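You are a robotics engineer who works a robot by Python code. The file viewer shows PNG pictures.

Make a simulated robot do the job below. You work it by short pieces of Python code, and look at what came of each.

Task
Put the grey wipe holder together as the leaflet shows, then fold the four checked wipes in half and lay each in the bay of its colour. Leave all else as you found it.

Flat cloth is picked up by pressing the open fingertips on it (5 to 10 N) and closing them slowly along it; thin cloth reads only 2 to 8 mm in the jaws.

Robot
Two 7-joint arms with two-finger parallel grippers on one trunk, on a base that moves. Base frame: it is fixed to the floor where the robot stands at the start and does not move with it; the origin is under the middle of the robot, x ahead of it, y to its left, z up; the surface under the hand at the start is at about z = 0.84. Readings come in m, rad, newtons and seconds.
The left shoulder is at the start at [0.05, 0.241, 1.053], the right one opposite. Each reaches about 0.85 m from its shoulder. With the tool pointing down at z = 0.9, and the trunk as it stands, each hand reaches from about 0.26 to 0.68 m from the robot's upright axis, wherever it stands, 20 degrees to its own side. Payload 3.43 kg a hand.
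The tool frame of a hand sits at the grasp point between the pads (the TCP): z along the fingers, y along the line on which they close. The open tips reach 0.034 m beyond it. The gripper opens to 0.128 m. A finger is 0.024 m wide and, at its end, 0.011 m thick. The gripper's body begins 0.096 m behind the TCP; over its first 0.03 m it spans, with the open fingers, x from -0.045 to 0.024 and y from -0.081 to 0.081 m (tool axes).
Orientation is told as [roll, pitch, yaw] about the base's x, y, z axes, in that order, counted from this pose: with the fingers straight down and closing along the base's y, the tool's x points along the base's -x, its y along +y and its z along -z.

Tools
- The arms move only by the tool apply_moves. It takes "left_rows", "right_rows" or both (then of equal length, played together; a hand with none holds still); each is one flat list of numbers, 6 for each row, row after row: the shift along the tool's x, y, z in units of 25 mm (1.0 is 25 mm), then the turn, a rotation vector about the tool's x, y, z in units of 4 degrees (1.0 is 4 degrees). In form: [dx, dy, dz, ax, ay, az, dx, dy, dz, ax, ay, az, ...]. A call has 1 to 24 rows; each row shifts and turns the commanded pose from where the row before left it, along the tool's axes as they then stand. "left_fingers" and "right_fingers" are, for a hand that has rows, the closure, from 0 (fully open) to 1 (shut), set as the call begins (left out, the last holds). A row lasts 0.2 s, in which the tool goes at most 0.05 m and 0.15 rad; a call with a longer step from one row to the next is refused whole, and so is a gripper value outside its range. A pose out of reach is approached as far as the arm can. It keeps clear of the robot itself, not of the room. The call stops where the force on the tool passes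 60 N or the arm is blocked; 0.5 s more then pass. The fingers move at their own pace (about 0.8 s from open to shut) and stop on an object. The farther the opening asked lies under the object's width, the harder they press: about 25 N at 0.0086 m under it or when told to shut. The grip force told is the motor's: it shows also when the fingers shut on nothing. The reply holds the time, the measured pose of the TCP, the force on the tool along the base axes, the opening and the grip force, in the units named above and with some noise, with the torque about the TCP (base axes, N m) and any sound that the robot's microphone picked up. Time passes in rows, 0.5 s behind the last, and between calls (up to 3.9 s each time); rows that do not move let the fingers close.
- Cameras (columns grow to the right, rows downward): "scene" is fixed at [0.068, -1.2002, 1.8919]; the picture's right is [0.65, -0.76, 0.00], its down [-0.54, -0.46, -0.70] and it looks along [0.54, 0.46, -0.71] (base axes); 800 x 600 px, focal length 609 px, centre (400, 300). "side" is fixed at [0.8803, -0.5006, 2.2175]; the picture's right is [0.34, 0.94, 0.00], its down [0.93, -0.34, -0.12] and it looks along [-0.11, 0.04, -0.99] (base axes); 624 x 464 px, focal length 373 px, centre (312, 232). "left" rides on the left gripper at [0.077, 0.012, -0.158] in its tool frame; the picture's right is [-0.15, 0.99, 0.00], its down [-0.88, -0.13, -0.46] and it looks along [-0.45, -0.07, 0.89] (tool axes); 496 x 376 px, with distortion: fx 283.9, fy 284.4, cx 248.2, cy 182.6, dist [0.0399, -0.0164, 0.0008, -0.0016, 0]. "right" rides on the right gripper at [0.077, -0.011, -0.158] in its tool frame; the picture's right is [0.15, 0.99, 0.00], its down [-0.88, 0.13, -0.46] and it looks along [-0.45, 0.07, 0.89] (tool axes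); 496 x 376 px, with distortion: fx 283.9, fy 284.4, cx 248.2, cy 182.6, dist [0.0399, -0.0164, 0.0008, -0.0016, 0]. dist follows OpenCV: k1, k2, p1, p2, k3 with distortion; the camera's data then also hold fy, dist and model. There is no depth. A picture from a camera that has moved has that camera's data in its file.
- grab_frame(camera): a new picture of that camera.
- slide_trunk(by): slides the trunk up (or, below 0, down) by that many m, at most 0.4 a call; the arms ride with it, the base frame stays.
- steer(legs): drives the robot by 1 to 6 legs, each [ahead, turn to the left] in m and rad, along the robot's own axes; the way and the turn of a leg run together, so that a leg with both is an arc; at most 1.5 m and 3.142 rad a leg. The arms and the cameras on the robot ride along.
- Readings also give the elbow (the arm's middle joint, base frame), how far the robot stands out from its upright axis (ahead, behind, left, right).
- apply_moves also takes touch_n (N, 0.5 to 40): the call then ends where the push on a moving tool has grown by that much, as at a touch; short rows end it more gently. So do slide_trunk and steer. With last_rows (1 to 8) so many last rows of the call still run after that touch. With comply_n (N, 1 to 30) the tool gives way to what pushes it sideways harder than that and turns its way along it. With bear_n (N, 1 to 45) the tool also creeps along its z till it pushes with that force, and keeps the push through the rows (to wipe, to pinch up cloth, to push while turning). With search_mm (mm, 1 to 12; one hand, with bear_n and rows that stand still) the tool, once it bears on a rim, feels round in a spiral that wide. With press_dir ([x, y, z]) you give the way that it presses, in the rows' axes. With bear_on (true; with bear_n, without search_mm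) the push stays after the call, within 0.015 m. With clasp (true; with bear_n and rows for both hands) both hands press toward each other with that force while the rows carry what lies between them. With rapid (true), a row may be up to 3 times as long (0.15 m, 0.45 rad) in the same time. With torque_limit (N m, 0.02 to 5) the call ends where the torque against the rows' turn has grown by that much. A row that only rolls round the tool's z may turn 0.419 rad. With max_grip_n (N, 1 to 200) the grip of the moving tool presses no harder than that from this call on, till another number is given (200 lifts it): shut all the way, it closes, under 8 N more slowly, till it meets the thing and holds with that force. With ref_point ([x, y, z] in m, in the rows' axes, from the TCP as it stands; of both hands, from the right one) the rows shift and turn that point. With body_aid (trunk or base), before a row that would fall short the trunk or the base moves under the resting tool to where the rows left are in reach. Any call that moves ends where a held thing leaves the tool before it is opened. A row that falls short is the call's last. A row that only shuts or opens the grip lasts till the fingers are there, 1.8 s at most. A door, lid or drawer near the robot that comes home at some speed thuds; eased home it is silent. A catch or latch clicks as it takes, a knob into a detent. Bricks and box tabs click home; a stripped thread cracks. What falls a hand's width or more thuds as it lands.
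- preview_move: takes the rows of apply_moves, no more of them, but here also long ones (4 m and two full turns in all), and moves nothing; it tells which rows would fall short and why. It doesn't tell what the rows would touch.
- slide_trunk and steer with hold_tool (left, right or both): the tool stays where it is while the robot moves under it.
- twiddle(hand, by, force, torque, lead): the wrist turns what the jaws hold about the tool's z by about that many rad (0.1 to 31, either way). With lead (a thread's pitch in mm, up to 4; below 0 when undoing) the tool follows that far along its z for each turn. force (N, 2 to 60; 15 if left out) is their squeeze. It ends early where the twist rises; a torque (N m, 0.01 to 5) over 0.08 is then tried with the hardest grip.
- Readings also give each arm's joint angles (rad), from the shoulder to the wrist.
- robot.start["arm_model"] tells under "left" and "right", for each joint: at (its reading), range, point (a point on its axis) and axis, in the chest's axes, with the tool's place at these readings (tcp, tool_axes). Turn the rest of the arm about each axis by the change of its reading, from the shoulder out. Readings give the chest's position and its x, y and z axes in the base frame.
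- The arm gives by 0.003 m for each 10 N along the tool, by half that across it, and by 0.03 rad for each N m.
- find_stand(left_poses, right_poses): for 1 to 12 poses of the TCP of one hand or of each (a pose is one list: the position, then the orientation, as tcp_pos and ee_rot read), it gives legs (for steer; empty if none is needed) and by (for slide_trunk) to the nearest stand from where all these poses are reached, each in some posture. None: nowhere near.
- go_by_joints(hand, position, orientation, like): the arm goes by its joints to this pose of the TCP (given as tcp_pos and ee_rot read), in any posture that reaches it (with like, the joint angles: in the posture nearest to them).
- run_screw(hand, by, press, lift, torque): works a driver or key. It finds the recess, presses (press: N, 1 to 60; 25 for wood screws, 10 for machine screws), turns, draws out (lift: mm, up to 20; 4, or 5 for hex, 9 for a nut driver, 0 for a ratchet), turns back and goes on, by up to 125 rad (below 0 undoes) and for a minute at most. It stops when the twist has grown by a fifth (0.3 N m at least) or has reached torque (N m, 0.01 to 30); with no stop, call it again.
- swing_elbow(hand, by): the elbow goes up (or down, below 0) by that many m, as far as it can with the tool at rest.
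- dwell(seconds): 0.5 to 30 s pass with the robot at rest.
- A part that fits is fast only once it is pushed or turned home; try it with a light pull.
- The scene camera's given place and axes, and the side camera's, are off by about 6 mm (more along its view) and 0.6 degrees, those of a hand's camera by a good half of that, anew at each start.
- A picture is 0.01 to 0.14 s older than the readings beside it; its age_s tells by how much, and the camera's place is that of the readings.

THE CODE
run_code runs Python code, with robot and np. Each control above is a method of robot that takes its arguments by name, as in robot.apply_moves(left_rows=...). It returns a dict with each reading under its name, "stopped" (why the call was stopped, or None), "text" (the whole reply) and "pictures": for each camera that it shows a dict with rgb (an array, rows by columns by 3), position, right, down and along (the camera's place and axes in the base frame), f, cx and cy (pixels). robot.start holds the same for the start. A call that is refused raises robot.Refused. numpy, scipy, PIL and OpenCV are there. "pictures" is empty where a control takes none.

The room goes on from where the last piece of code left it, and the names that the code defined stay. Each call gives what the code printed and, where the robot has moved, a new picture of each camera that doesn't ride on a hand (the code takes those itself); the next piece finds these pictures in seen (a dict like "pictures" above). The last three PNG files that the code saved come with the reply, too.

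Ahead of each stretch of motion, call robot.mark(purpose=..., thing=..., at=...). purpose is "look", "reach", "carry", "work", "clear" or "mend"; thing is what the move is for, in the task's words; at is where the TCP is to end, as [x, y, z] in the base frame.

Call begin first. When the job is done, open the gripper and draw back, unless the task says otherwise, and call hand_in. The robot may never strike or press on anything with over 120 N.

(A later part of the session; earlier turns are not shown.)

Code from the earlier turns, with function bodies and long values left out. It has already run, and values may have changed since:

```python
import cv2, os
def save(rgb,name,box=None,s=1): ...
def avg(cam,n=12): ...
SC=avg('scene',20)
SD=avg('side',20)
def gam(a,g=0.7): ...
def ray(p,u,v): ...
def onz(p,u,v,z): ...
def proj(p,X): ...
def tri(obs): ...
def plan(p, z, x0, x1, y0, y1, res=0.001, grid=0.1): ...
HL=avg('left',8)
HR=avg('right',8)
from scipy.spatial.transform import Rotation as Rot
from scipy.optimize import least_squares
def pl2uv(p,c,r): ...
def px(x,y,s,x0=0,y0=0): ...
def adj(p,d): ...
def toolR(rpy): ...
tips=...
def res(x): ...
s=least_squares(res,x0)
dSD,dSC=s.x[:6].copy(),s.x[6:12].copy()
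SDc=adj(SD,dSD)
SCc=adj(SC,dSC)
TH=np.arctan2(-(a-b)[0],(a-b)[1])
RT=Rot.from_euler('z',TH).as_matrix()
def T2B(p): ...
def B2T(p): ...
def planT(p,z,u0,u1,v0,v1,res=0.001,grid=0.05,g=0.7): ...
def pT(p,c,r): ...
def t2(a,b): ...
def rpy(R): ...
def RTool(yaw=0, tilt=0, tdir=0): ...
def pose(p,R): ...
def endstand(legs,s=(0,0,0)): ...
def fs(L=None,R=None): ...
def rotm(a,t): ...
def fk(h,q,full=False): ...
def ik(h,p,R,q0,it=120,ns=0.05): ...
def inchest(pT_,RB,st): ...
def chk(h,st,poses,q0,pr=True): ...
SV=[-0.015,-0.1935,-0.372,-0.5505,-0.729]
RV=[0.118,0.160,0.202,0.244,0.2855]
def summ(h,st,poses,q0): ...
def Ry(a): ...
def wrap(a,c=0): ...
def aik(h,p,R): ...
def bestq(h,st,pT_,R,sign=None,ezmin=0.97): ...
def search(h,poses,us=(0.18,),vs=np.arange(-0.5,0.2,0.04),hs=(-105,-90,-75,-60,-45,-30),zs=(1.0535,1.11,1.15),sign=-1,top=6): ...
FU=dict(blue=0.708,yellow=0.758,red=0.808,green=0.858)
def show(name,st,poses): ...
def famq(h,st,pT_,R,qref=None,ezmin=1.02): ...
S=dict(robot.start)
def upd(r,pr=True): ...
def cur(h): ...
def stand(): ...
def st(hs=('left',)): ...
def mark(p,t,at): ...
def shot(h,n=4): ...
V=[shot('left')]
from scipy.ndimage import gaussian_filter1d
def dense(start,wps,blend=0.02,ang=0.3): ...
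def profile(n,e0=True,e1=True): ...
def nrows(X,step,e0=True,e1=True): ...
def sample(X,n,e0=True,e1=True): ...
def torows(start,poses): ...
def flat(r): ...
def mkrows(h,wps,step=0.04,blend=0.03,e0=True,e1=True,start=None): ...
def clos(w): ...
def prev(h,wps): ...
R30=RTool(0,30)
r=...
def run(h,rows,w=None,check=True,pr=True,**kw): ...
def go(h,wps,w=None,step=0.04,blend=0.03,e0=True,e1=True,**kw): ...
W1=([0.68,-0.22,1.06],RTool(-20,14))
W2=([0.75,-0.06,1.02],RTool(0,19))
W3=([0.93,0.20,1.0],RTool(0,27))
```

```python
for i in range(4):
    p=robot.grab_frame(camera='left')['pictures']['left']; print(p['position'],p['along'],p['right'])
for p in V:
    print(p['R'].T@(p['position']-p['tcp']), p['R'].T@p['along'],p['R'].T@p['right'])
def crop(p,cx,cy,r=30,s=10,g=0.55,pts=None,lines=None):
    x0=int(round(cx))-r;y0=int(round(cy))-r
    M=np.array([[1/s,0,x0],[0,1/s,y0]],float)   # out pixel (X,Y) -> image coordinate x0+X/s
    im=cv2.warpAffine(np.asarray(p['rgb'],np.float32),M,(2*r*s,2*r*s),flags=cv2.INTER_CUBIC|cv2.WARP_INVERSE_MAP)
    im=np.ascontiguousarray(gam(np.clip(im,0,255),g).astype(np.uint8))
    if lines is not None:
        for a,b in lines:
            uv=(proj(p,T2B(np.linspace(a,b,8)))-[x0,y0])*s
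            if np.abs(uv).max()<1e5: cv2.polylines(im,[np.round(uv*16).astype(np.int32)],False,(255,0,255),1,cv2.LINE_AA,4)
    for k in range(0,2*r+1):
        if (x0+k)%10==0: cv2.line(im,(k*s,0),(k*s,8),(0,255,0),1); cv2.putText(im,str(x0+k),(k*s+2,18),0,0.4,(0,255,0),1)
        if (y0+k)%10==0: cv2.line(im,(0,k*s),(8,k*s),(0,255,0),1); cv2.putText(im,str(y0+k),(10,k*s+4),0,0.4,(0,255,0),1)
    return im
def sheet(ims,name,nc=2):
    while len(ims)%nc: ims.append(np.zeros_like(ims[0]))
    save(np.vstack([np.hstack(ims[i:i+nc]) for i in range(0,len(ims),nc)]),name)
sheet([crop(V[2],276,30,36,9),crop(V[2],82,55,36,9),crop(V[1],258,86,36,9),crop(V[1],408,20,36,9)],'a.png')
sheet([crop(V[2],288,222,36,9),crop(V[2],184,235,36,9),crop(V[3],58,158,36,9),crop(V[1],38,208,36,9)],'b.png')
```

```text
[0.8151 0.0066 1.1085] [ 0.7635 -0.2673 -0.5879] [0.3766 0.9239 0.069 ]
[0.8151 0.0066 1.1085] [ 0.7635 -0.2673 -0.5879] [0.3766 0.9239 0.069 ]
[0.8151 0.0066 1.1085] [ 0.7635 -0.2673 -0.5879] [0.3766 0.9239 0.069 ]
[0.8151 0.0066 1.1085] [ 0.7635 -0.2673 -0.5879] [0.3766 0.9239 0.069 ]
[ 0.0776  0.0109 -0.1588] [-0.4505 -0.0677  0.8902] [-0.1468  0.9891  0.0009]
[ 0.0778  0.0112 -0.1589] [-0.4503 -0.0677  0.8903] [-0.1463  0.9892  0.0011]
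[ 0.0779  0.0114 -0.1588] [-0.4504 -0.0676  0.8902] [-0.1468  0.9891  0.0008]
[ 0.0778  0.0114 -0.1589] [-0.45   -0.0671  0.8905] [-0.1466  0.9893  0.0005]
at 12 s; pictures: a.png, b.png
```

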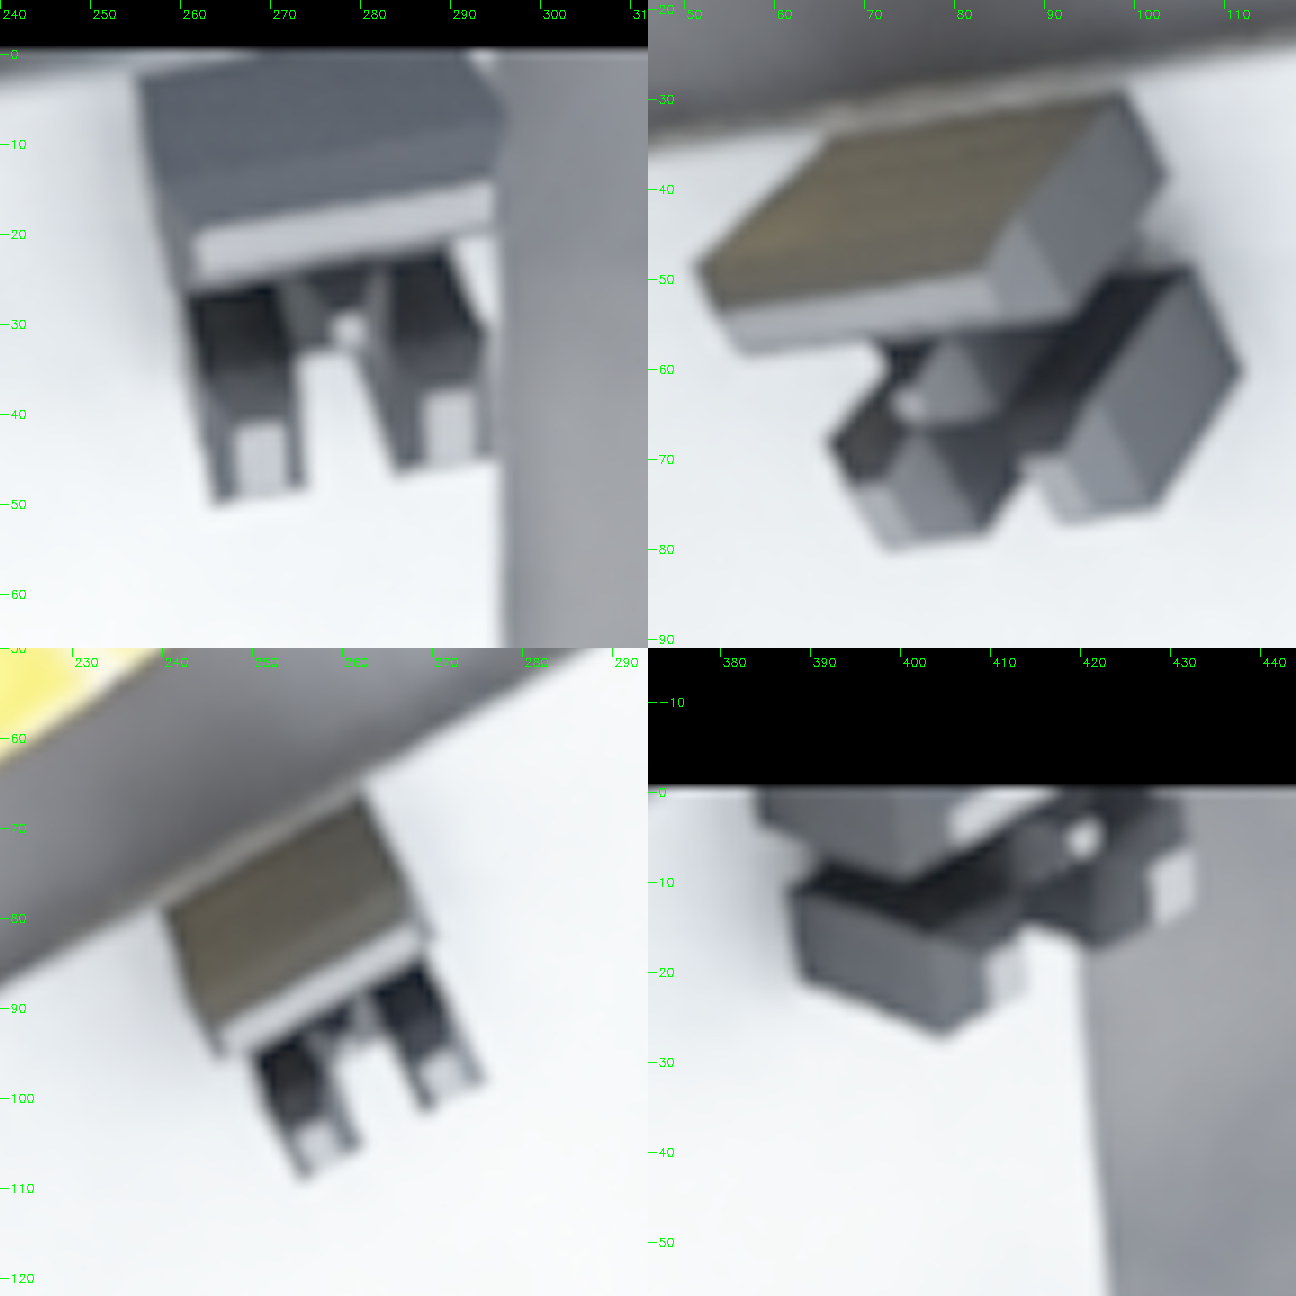

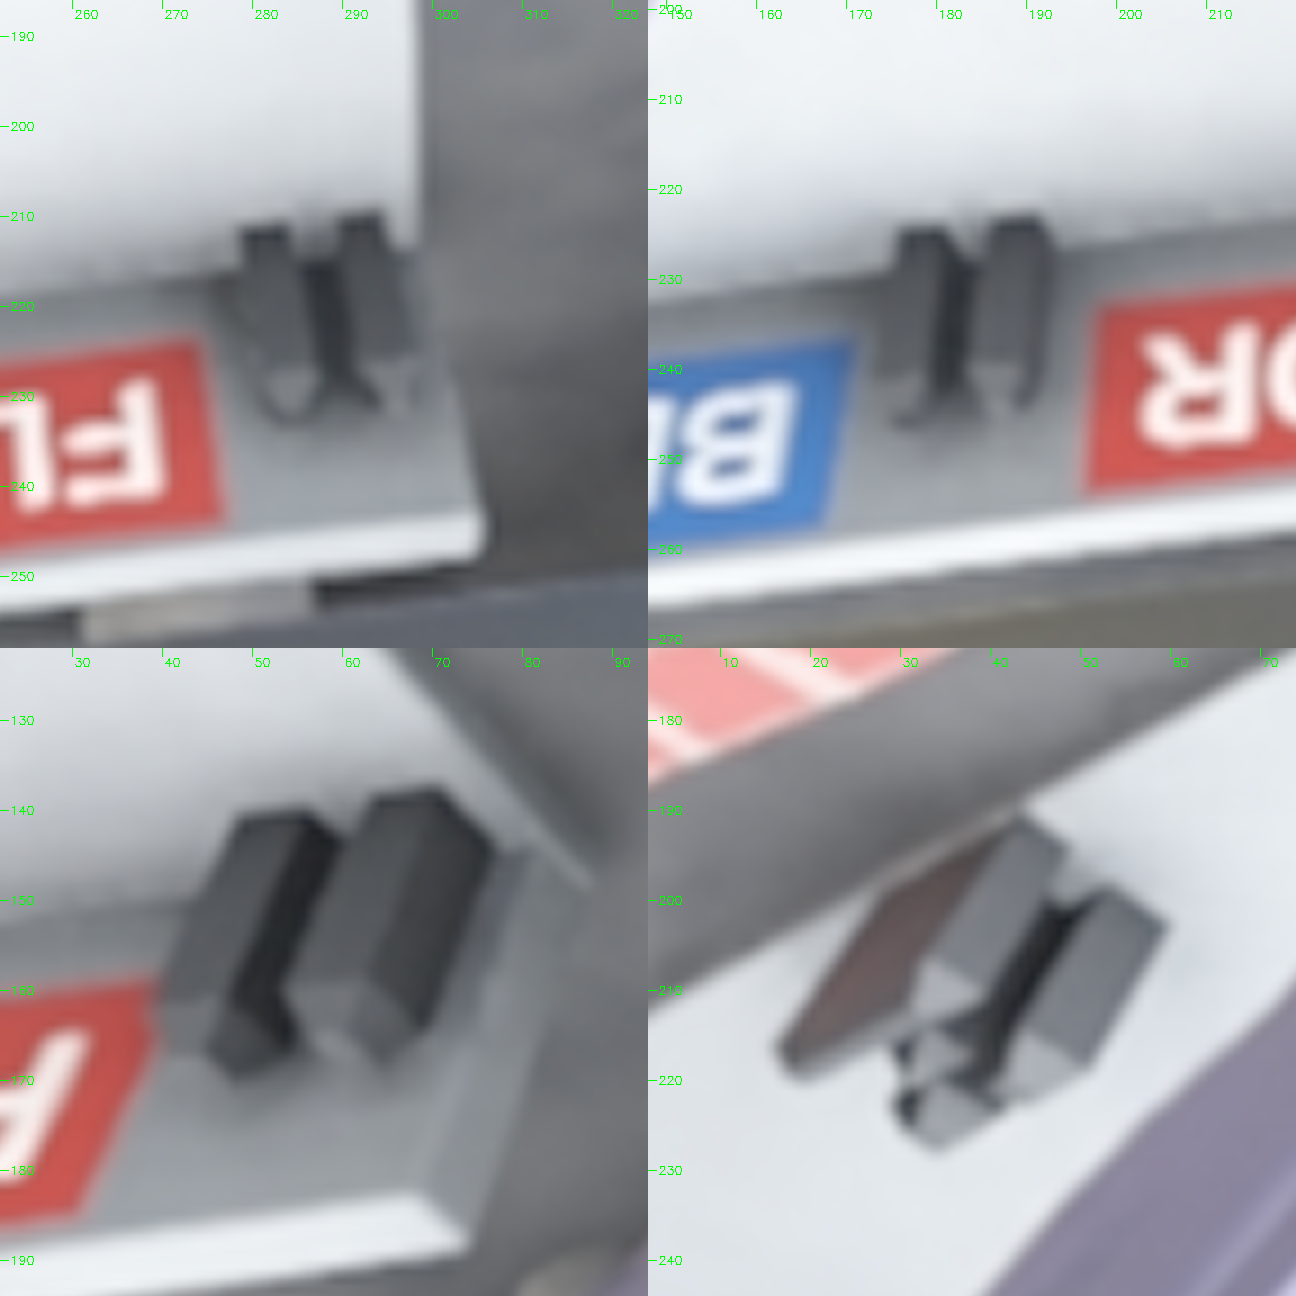

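```python
MOUNT={'left':np.zeros(6),'right':np.zeros(6)}
def ortho(p):
    M=np.array([p['right'],p['down'],p['along']]).T; u_,_,v_=np.linalg.svd(M); M=u_@v_
    q=dict(p); q['right'],q['down'],q['along']=M.T; return q
def hcam(p,m=None,e=None):
    m=MOUNT[p['hand']] if m is None else m
    d=np.r_[p['R']@m[:3],p['R']@m[3:]]
    if e is not None: d=d+e
    return adj(p,d)
for p,h in((HL,'left'),(HR,'right')):
    p['hand']=h;p['tcp']=np.array(robot.start[h+'_tcp_pos']);p['R']=toolR(robot.start[h+'_ee_rot'])
def gmask(hand):
    m=np.full((376,496),255,np.uint8)
    if hand=='left':
        polys=[[(0,280),(496,226),(496,376),(0,376)],[(0,272),(92,180),(140,147),(153,150),(163,183),(105,282),(0,290)],[(333,123),(353,119),(395,140),(496,218),(496,245),(394,245),(333,160)]]
    else:
        polys=[[(0,208),(496,266),(496,376),(0,376)],[(25,212),(110,140),(153,119),(169,122),(169,160),(120,228)],[(336,147),(348,149),(385,178),(470,268),(368,260),(329,182)]]
    for pl in polys: cv2.fillPoly(m,[np.array(pl,np.int32)],0)
    return m
def patch(p,X,a,b,half,res):
    g=np.arange(-half,half+1e-9,res); A,B=np.meshgrid(g,g)
    Pw=T2B(X+A[...,None]*a+B[...,None]*b)
    if ((Pw-p['position'])@p['along']).min()<0.05: return None
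    uv=proj(p,Pw).astype(np.float32); H,W=p['rgb'].shape[:2]
    if uv.min()<1 or uv[...,0].max()>W-2 or uv[...,1].max()>H-2: return None
    if 'mask' in p and cv2.remap(p['mask'],uv[...,0],uv[...,1],cv2.INTER_NEAREST).min()==0: return None
    im=cv2.remap(p['rgb'].astype(np.float32),uv[...,0],uv[...,1],cv2.INTER_CUBIC).min(2)
    im=cv2.GaussianBlur(im,(0,0),0.0015/res); return (im-im.mean())/(im.std()+1e-6)
def match(ref,im,m):
    c=cv2.matchTemplate(im,ref[m:-m,m:-m],cv2.TM_CCOEFF_NORMED); j,i=np.unravel_index(c.argmax(),c.shape)
    if min(i,j)==0 or max(i,j)==2*m: return None
    dx=0.5*(c[j,i-1]-c[j,i+1])/(c[j,i-1]-2*c[j,i]+c[j,i+1]); dy=0.5*(c[j-1,i]-c[j+1,i])/(c[j-1,i]-2*c[j,i]+c[j+1,i])
    return i+dx-m,j+dy-m,c.max()
for p in V+[HL,HR]: p['mask']=gmask(p['hand'])
VIEWS=[SD,SC,HL,HR]+V
eu,ev,ez_=np.eye(3)
cands=[]
for vc in(0.062,-0.227,-0.516,-0.805):
    for du in(-0.115,-0.06,0,0.06,0.115):
        for dv in(-0.115,-0.06,0,0.06,0.115): cands.append((np.array([0.541+du,vc+dv,0.843]),eu,ev,'wipe'))
for vc in(-0.104,-0.283,-0.461,-0.64):
    for dv in(-0.045,-0.02,0.005,0.03,0.05): cands.append((np.array([1.0155,vc+dv,0.881]),ev,ez_,'label'))
def collect(cams,zw=0.843,ul=1.0155,sr=8):
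    out=[]
    for X,a,b,kind in cands:
        X=X.copy()
        if kind=='wipe': X[2]=zw
        else: X[0]=ul
        half=(0.018 if kind=='wipe' else 0.014)+sr*0.001
        ps={i:patch(c,X,a,b,half,0.0005) for i,c in enumerate(cams) if not(kind=='label' and i==0)}
        ps={i:v for i,v in ps.items() if v is not None}
        if len(ps)<2: continue
        r=1 if 1 in ps else min(ps); obs=[(r,proj(cams[r],T2B(X)))]
        for i in ps:
            if i==r: continue
            m=match(ps[r],ps[i],2*sr)
            if m and m[2]>0.8: obs.append((i,proj(cams[i],T2B(X+0.0005*(m[0]*a+m[1]*b)))))
        if len(obs)>1: out.append((X,kind,obs))
    return out
MOUNT['left']=np.r_[HL['R'].T@s.x[12:15],HL['R'].T@s.x[15:18]]; MOUNT['right']=np.r_[HR['R'].T@s.x[18:21],HR['R'].T@s.x[21:24]]
def cams_now(): return [adj(SD,dSD),adj(SC,dSC)]+[hcam(p) for p in VIEWS[2:]]
OB=collect(cams_now()); print(len(OB),np.bincount([i for _,_,o in OB for i,_ in o]))
c9=lambda x,y,x0,y0: np.array([x0+x/9,y0+y/9])
MAN={'P0s':[(6,c9(347,329,240,-6)),(5,c9(1082-648,836-648,372,-16))],
'P0r':[(6,c9(260.5,457.5,240,-6)),(5,c9(1006-648,970-648,372,-16))],
'P0l':[(6,c9(450,426,240,-6)),(5,c9(1172-648,885-648,372,-16))],
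'P1s':[(6,c9(908-648,403,46,19)),(5,c9(357,1033-648,222,50))],
'P1r':[(6,c9(885-648,513,46,19)),(5,c9(317,1141-648,222,50))],
'P1l':[(6,c9(1057-648,488,46,19)),(5,c9(441,1075-648,222,50))],
'backTLfront':[(6,c9(484,512,252,186)),(7,c9(420,1194-648,22,122))],
'backTLback':[(6,c9(482,553,252,186)),(7,c9(472,1244-648,22,122))],
'B0l':[(6,c9(383,209,252,186)),(7,c9(438,786-648,22,122))],
'B0r':[(6,c9(238,229,252,186)),(7,c9(239,814-648,22,122))],
}
cn=cams_now()
for k,o in MAN.items():
    X,e=tri([(cn[i],*uv) for i,uv in o]); print(k,B2T(X),e)
```

```text
94 [87 94 11 14 29  8  7  1]
P0s [ 0.7103 -0.0205  0.8942] [array([ 0. , -0.4]), array([0. , 0.3])]
P0r [ 0.7202 -0.0292  0.8934] [array([ 0. , -0.6]), array([0. , 0.5])]
P0l [ 0.7204 -0.0115  0.8937] [array([ 0. , -0.2]), array([0. , 0.2])]
P1s [ 0.7091 -0.1929  0.8966] [array([-0.3, -1.2]), array([0.3, 0.8])]
P1r [ 0.7204 -0.2036  0.8927] [array([-0.1, -0.7]), array([0.2, 0.5])]
P1l [ 0.7204 -0.1861  0.893 ] [array([-0.1, -0.6]), array([0.1, 0.4])]
backTLfront [1.0157 0.0001 0.9092] [array([-0. ,  0.5]), array([ 0.1, -0.6])]
backTLback [ 1.0265 -0.0003  0.9099] [array([-0.,  0.]), array([ 0. , -0.1])]
B0l [ 1.0036 -0.0075  0.8508] [array([-0. ,  0.2]), array([ 0. , -0.3])]
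B0r [ 1.0036 -0.0344  0.851 ] [array([-0. ,  0.1]), array([ 0. , -0.1])]
at 12 s; pictures: none, as the robot has not moved
```

```python
sheet([crop(V[3],135,68,36,6),crop(V[3],183,60,36,6),crop(V[3],234,52,36,6),crop(V[3],285,44,36,6),crop(V[3],338,34,36,6),crop(V[3],240,235,36,6),crop(V[3],300,230,36,6),crop(V[3],30,25,36,6),crop(V[3],185,10,36,6)],'a.png',3)
sheet([crop(V[2],390,15,36,6),crop(V[2],372,70,36,6),crop(V[2],365,115,36,6),crop(V[2],450,175,36,6),crop(V[1],475,40,36,6),crop(V[1],340,230,36,6)],'b.png',3)
```

```text
at 12 s; pictures: a.png, b.png
```

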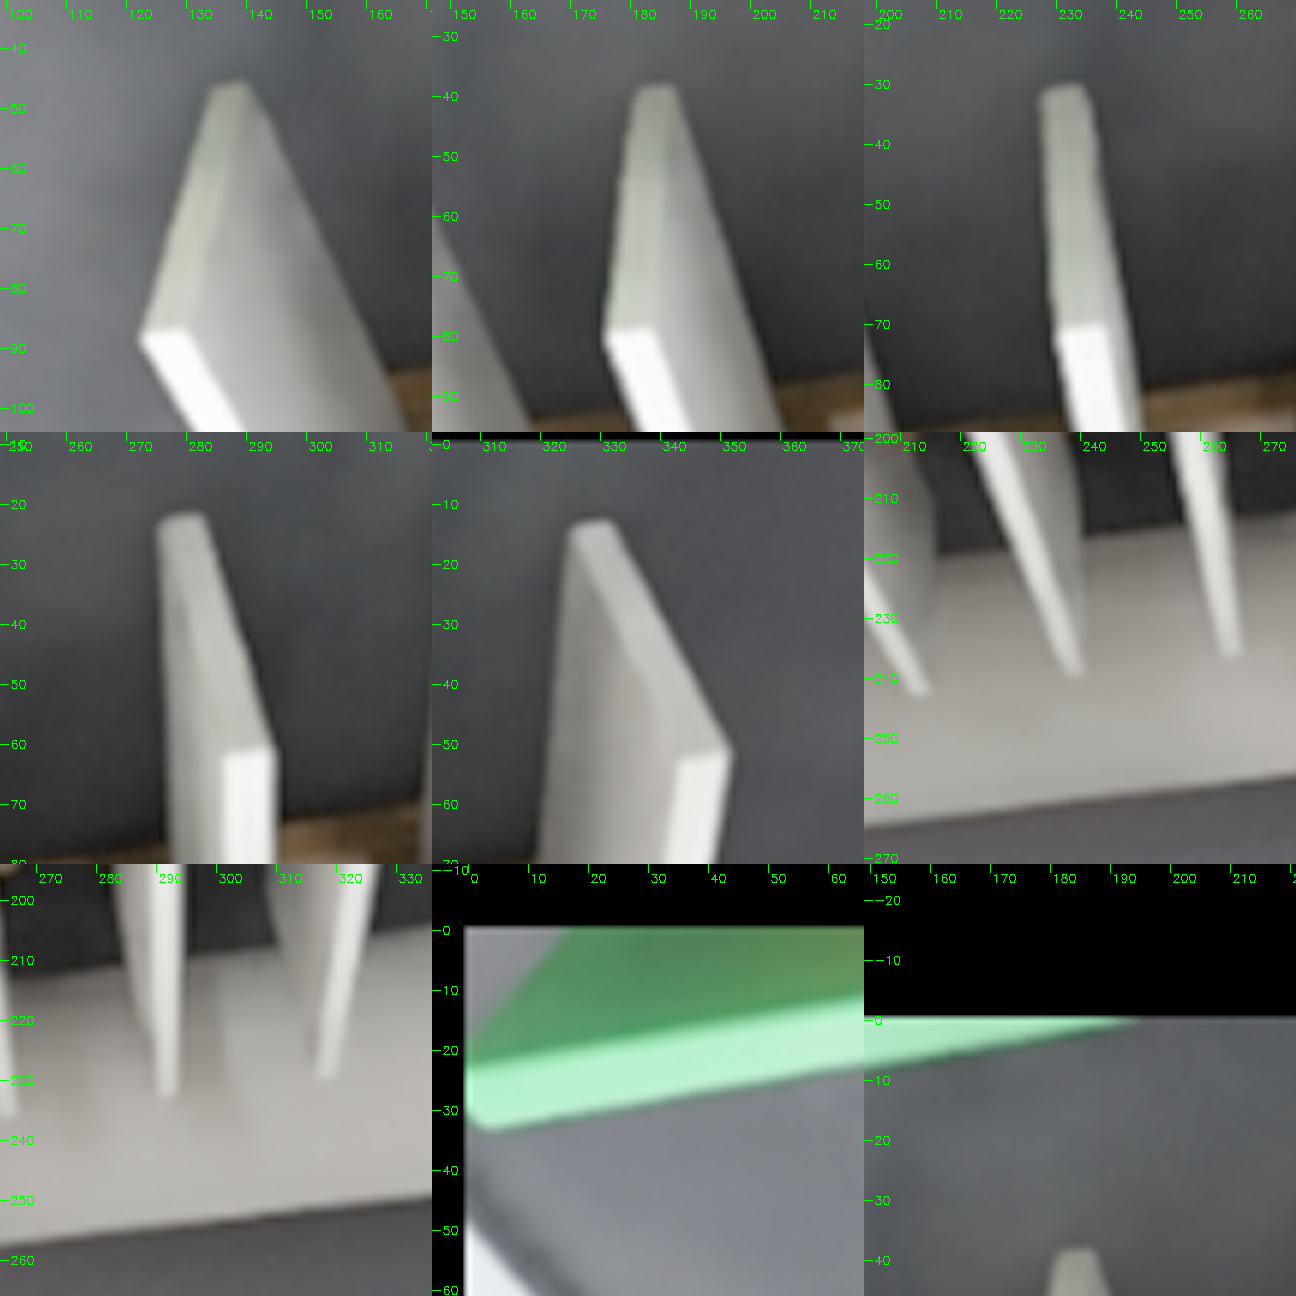

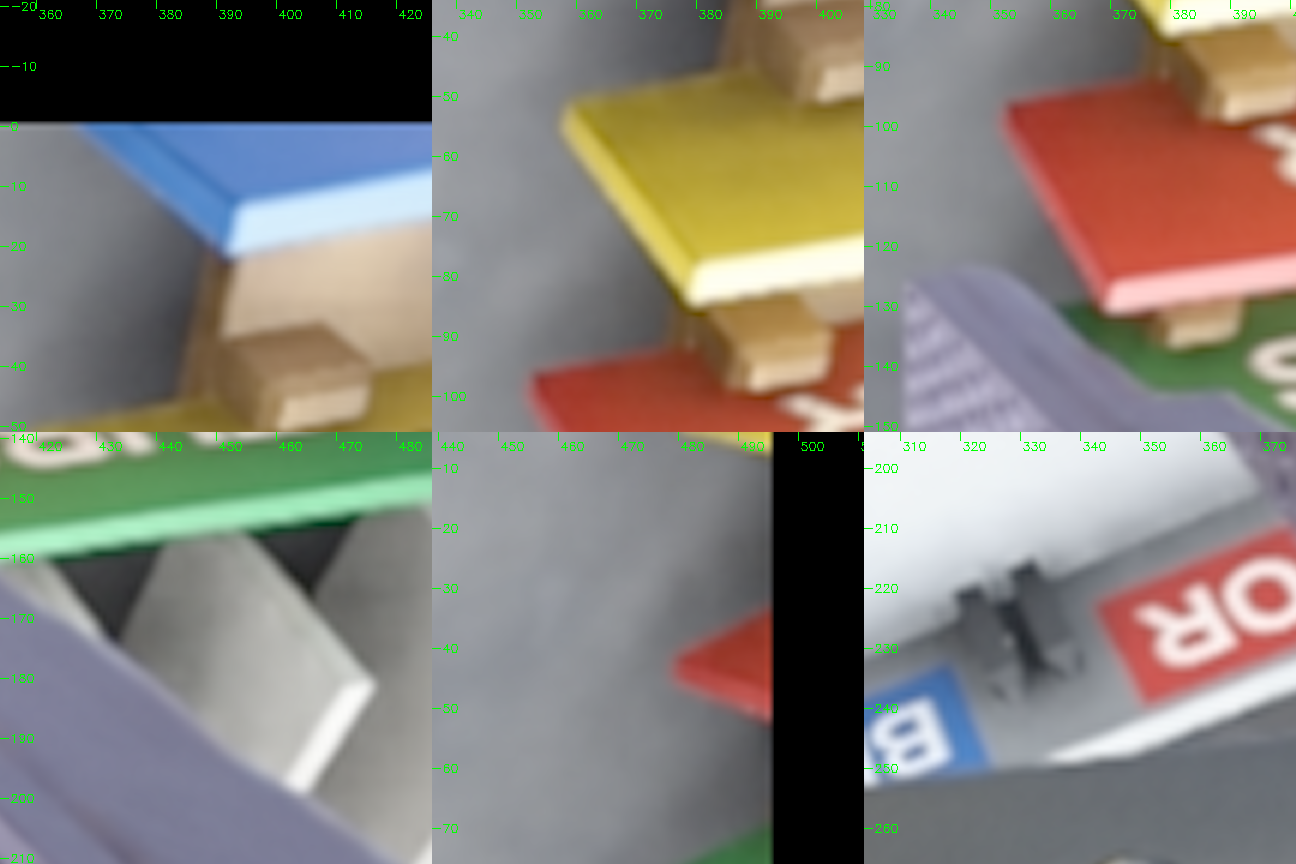

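```python
c6=lambda x,y,x0,y0: np.array([x0+x/6,y0+y/6])
MAN.update({'redBR':[(6,c6(1003-864,106,329,79)),(5,c6(672-432,666-432,439,4))],
'wall1TN':[(6,c6(358,683-432,414,139)),(7,c6(630-432,330,147,24)),(0,pT(SDc,218,364)),(1,pT(SCc,156,322))],
'FLlabelTR':[(6,c9(1084-648,494,148,199)),(5,c6(1148-864,704-432,304,194))],
'FLlabelBR':[(6,c9(1097-648,304,148,199)),(5,c6(1097-864,603-432,304,194))],
'FLlabelTL':[(6,c9(227,520,252,186)),(7,c9(82,1213-648,22,122))],
'FLlabelBL':[(6,c9(200,341,252,186)),(7,c9(158,975-648,22,122))],
'B1l':[(6,c9(1040-648,215,148,199)),(5,c6(1035-864,561-432,304,194))],
})
def pointBA(OBS,nv):
    npt=len(OBS); X0=np.array([o[0] for o in OBS])
    def f(x):
        cs=[adj(SD,x[:6]),adj(SC,x[6:12])]+[hcam(p,x[12:18] if p['hand']=='left' else x[18:24],x[24+6*i:30+6*i]) for i,p in enumerate(VIEWS[2:])]
        r=[x[:12]/np.tile([.005]*3+[.008]*3,2),x[12:24]/np.tile([.003]*3+[.005]*3,2),x[24:24+6*nv]/np.tile([.0005]*3+[.0012]*3,nv)]
        Xs=x[24+6*nv:-1].reshape(-1,3)
        for i,c in enumerate(cs):
            idx=[j for j,o in enumerate(OBS) for k,_ in o[2] if k==i]; uv=np.array([u for o in OBS for k,u in o[2] if k==i])
            if idx: r.append(((proj(c,T2B(Xs[idx]))-uv)/0.35).ravel())
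        w=[j for j,o in enumerate(OBS) if o[1]=='wipe']; r.append((Xs[w,2]-x[-1])/0.0007)
        for X,a,b in tips:
            r.append((proj(cs[0],X)-px(*a,5,210,0))/1.0)
            if b: r.append((proj(cs[1],X)-px(*b,2.5,0,80))/2)
        return np.concatenate(r)
    x0=np.r_[dSD,dSC,MOUNT['left'],MOUNT['right'],np.zeros(6*nv),X0.ravel(),0.843]
    return least_squares(f,x0,loss='soft_l1',x_scale=0.001)
cn=cams_now()
OBS=OB+[(B2T(tri([(cn[i],*uv) for i,uv in o])[0]),k,o) for k,o in MAN.items()]
nv=len(VIEWS)-2
b=pointBA(OBS,nv); print(b.cost,len(b.fun)); print(b.x[:24].reshape(4,6)); print(b.x[24:24+6*nv].reshape(-1,6)); print('zw',b.x[-1])
cov=np.linalg.inv(b.jac.T@b.jac); print('sd',np.sqrt(np.diag(cov))[:24].reshape(4,6))
Xs=b.x[24+6*nv:-1].reshape(-1,3)
for j,o in enumerate(OBS):
    if o[1] not in('wipe',): print(o[1],Xs[j],np.sqrt(np.diag(cov))[24+6*nv+3*j:27+6*nv+3*j])
dSD,dSC,MOUNT['left'],MOUNT['right']=[a.copy() for a in b.x[:24].reshape(4,6)]
```

```text
133.16006938991592 733
[[-0.0029 -0.0022  0.0027 -0.0005 -0.0076 -0.0029]
 [ 0.0023 -0.0019  0.      0.0068  0.0073  0.002 ]
 [-0.0017  0.0029  0.0012 -0.001  -0.0078  0.0018]
 [ 0.0005 -0.0015 -0.0124  0.008  -0.0019 -0.0096]]
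[[-0.      0.0001 -0.0002  0.0008  0.0002 -0.0001]
 [-0.     -0.      0.0001 -0.0003 -0.0001  0.0003]
 [ 0.     -0.0001  0.     -0.0002 -0.0002  0.0003]
 [-0.      0.      0.0001 -0.0001  0.0002  0.0005]
 [ 0.0001 -0.     -0.0002  0.0003 -0.0001 -0.0019]
 [-0.0002  0.0001  0.0002 -0.0011 -0.0001 -0.0001]]
zw 0.8475841684251972
sd [[0.0046 0.0035 0.0027 0.0023 0.0034 0.002 ]
 [0.0029 0.0024 0.0026 0.0014 0.0018 0.002 ]
 [0.0015 0.0013 0.0021 0.002  0.0027 0.0019]
 [0.0018 0.0022 0.0024 0.0045 0.004  0.0032]]
label [ 1.016  -0.1492  0.8868] [0.0022 0.0016 0.0023]
label [ 1.0163 -0.1236  0.8866] [0.0022 0.0016 0.0024]
label [ 1.0162 -0.0987  0.8867] [0.0023 0.0016 0.0024]
label [ 1.0163 -0.0734  0.8865] [0.0023 0.0016 0.0024]
label [ 1.0176 -0.053   0.8855] [0.0018 0.0017 0.0022]
label [ 1.0157 -0.2535  0.8874] [0.0021 0.0017 0.0023]
label [ 1.016  -0.2332  0.8871] [0.0021 0.0017 0.0023]
P0s [ 0.7154 -0.0202  0.8908] [0.0015 0.0012 0.0028]
P0r [ 0.7253 -0.0291  0.8902] [0.0016 0.0012 0.0028]
P0l [ 0.7257 -0.011   0.8901] [0.0016 0.0013 0.0029]
P1s [ 0.7133 -0.1944  0.8943] [0.0014 0.0013 0.0026]
P1r [ 0.7244 -0.2051  0.8906] [0.0014 0.0013 0.0026]
P1l [ 0.7245 -0.1875  0.8909] [0.0014 0.0013 0.0026]
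backTLfront [ 1.0191 -0.0013  0.9108] [0.0019 0.0016 0.0022]
backTLback [ 1.0298 -0.0017  0.9113] [0.0019 0.0016 0.0022]
B0l [ 1.0072 -0.0088  0.8522] [0.0019 0.0016 0.0023]
B0r [ 1.007  -0.0356  0.8524] [0.0019 0.0016 0.0024]
redBR [0.8118 0.0619 0.8536] [0.0024 0.0019 0.0035]
wall1TN [0.9116 0.1601 0.9176] [0.0019 0.0014 0.0025]
FLlabelTR [ 1.0148 -0.1732  0.9095] [0.0034 0.0017 0.0028]
FLlabelBR [ 1.0128 -0.1732  0.872 ] [0.0036 0.0017 0.0031]
FLlabelTL [ 1.0185 -0.045   0.9068] [0.0019 0.0017 0.0022]
FLlabelBL [ 1.0147 -0.0455  0.8715] [0.0019 0.0017 0.0023]
B1l [ 1.0071 -0.1842  0.8538] [0.0035 0.0017 0.0032]
at 12 s; pictures: none, as the robot has not moved
```

```python
from scipy.ndimage import map_coordinates, gaussian_filter
from scipy.spatial import ConvexHull
def boxv(u0,u1,v0,v1,z0,z1,ins=0): 
    return np.array([[u0,v0,z0],[u1,v0,z0],[u1,v1,z0],[u0,v1,z0],[u0+ins,v0+ins,z1],[u1-ins,v0+ins,z1],[u1-ins,v1-ins,z1],[u0+ins,v1-ins,z1]])
BE=[(0,1),(1,2),(2,3),(3,0),(4,5),(5,6),(6,7),(7,4),(0,4),(1,5),(2,6),(3,7)]
M0=dict(hu=0.7135,hv=-0.020,hyaw=0.0,pitch=0.1775,zb=0.852,hp=0.033,hc=0.007,ins=0.0025,pf=-0.0135,end=0.0165,
 o0=-0.0125,o1=-0.0045,ohw=0.015,i0=0.005,i1=0.017,g=0.0075,pw=0.0095,b0=0.293,uw=0.3045,tw=0.0105,zw=0.911,
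 L=0.299,t=0.0065,H=0.058,zr=0.853,ryaw=0.0,Lf=0.168,tf=0.0065,Hf=0.058,zf=0.853,fyaw=0.0)
for i in range(5): M0['wu%d'%i]=1.061; M0['wv%d'%i]=RV[i]; M0['wl%d'%i]=0.0
for c in FU: M0['fu'+c]=FU[c]+0.003; M0['fv'+c]=0.145
def Rz(a): return rotm(np.array([0,0,1.]),a)
def Rx(a): return rotm(np.array([1.,0,0]),a)
def hold(m,X): return np.asarray(X)@Rz(m['hyaw']).T+[m['hu'],m['hv'],m['zb']]
def solids(m,walls=range(5),fronts=tuple(FU),setw=(),setf=()):
    o={}
    vR=-4*m['pitch']
    o['base']=hold(m,boxv(m['pf'],m['uw']+m['tw'],vR-m['end'],m['end'],-0.006,0))
    o['back']=hold(m,boxv(m['uw'],m['uw']+m['tw'],vR-m['end'],m['end'],0,m['zw']-m['zb']))
    for i in range(5):
        v=-i*m['pitch']; g=m['g']/2
        for n,(a,b,c,d) in dict(o=(m['o0'],m['o1'],-m['ohw'],m['ohw']),l=(m['i0'],m['i1'],g,g+m['pw']),r=(m['i0'],m['i1'],-g-m['pw'],-g),bl=(m['b0'],m['uw'],g,g+m['pw']),br=(m['b0'],m['uw'],-g-m['pw'],-g)).items():
            o['p%d%s'%(i,n)]=hold(m,boxv(a,b,v+c,v+d,0,m['hp']))
            o['c%d%s'%(i,n)]=hold(m,boxv(a,b,v+c,v+d,m['hp'],m['hp']+m['hc'],m['ins']))
        o['s%d'%i]=hold(m,boxv(m['o1'],m['i0'],v-0.004,v+0.004,0,m['hp']+0.004))
    for i in walls: o['wall%d'%i]=boxv(-m['L']/2,m['L']/2,-m['t']/2,m['t']/2,0,m['H'])@Rx(m['wl%d'%i]).T@Rz(m['ryaw']).T+[m['wu%d'%i],m['wv%d'%i],m['zr']]
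    for c in fronts: o['front'+c]=boxv(-m['tf']/2,m['tf']/2,-m['Lf']/2,m['Lf']/2,0,m['Hf'])@Rz(m['fyaw']).T+[m['fu'+c],m['fv'+c],m['zf']]
    for i in setw: o['setw%d'%i]=hold(m,boxv(m['uw']-m['L']-0.0005,m['uw']-0.0005,-i*m['pitch']-m['t']/2,-i*m['pitch']+m['t']/2,0,m['H']))
    for i in setf: o['setf%d'%i]=hold(m,boxv(-m['tf']/2,m['tf']/2,-(i+.5)*m['pitch']-m['Lf']/2,-(i+.5)*m['pitch']+m['Lf']/2,0,m['Hf']))
    return o
def visible(cam,X,sol):
    C=B2T(cam['position']); D=X-C; ok=np.ones(len(X),bool); dist=np.linalg.norm(D,axis=1)
    for n,Vs in sol.items():
        eq=ConvexHull(Vs).equations; N=eq[:,:3]; d=eq[:,3]+0.0002
        den=D@N.T; num=-(N@C+d); t=num/np.where(np.abs(den)<1e-12,1e-12,den)
        tin=np.where(den<0,t,-1e9).max(1); tout=np.where(den>0,t,1e9).min(1)
        ok&=~((tin<tout)&(tin<1-0.0003/dist)&(tin>0))
    return ok
def edge_samples(cam,sol,use=None,sp=2.5):
    L=[]
    for n,Vs in sol.items():
        if n[0]=='s' and n[1]!='e': continue
        if use and not use(n): continue
        for k,(a,b) in enumerate(BE):
            if n=='base' and k not in(4,6,7): continue
            if n[0]=='c' and k<4: continue
            if ((T2B(Vs[[a,b]])-cam['position'])@cam['along']).min()<0.03: 
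                l=200
            else: l=min(400,np.linalg.norm(np.diff(proj(cam,T2B(Vs[[a,b]])),axis=0)))
            if l<4: continue
            ns=min(int(l/sp),60); 
            for t in np.linspace(1.5/l,1-1.5/l,max(ns,1)) if ns>1 else [0.5]: L.append((n,a,b,t))
    X=np.array([sol[n][a]*(1-t)+sol[n][b]*t for n,a,b,t in L]); Dn=np.array([sol[n][b]-sol[n][a] for n,a,b,t in L]); Dn/=np.linalg.norm(Dn,axis=1)[:,None]
    dep=(T2B(X)-cam['position'])@cam['along']; rng_=np.linalg.norm(T2B(X)-cam['position'],axis=1)
    uv=proj(cam,T2B(X)); H,W=cam['rgb'].shape[:2]
    ok=(dep>0.6*rng_)&(uv[:,0]>3)&(uv[:,0]<W-4)&(uv[:,1]>3)&(uv[:,1]<H-4)
    if 'mask' in cam: ok[ok]&=cam['mask'][uv[ok,1].round().astype(int),uv[ok,0].round().astype(int)]>0
    ok[ok]&=visible(cam,X[ok],sol)
    tn=proj(cam,T2B(X+Dn*0.001))-uv; tn/=np.linalg.norm(tn,axis=1)[:,None]; nn=np.stack([-tn[:,1],tn[:,0]],1)
    return [l for l,o in zip(L,ok) if o],uv[ok],nn[ok]
def edge_find(cam,sol,rad=2.0,use=None,thr=6):
    L,uv,nn=edge_samples(cam,sol,use)
    if not L: return [],uv,nn
    ts=np.arange(-rad-0.5,rad+0.51,0.25); Pn=uv[:,None]+ts[None,:,None]*nn[:,None]
    I=np.stack([map_coordinates(cam['rgb'][...,c].astype(float),[Pn[...,1],Pn[...,0]],order=3,mode='nearest') for c in range(3)],-1)
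    G=np.linalg.norm(I[:,4:]-I[:,:-4],axis=-1)/np.sqrt(3); tt=ts[2:-2]
    i=G.argmax(1); r=np.arange(len(i)); ok=(i>0)&(i<len(tt)-1)&(G[r,i]>thr); i=np.clip(i,1,len(tt)-2)
    d=tt[i]+0.125*(G[r,i-1]-G[r,i+1])/(G[r,i-1]-2*G[r,i]+G[r,i+1]-1e-9)
    # drop samples with another model edge close by
    from scipy.spatial import cKDTree
    ids=np.array([hash(l[:3]) for l in L]); tr_=cKDTree(uv)
    for j,nb in enumerate(tr_.query_ball_point(uv,2.6)):
        for k in nb:
            if ids[k]!=ids[j] and abs(nn[j]@nn[k])>0.8 and 0.25<abs((uv[k]-uv[j])@nn[j])<2.0: ok[j]=False
    return [l for l,o in zip(L,ok) if o],(uv+d[:,None]*nn)[ok],nn[ok]
def overlay(cam,sol,name,box=None,s=3,g=0.6):
    H,W=cam['rgb'].shape[:2]; x0,y0,x1,y1=box or (0,0,W,H)
    im=cv2.warpAffine(cam['rgb'].astype(np.float32),np.array([[1/s,0,x0],[0,1/s,y0]],float),(int((x1-x0)*s),int((y1-y0)*s)),flags=cv2.INTER_CUBIC|cv2.WARP_INVERSE_MAP)
    im=np.ascontiguousarray(gam(np.clip(im,0,255),g).astype(np.uint8))
    L,uv,nn=edge_samples(cam,sol,sp=1.5)
    for q in (uv-[x0,y0])*s: cv2.circle(im,tuple(np.round(q*16).astype(int).tolist()),14,(255,0,255),-1,cv2.LINE_AA,4)
    if name: save(im,name)
    return im
cn=cams_now(); sol=solids(M0)
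overlay(cn[6],sol,'a.png',(30,0,496,270),3); overlay(cn[7],sol,'b.png',(0,0,400,270),3.5); overlay(cn[1],sol,'c.png',(200,130,580,520),3.5)
```

```text
at 12 s; pictures: a.png, b.png, c.png
```

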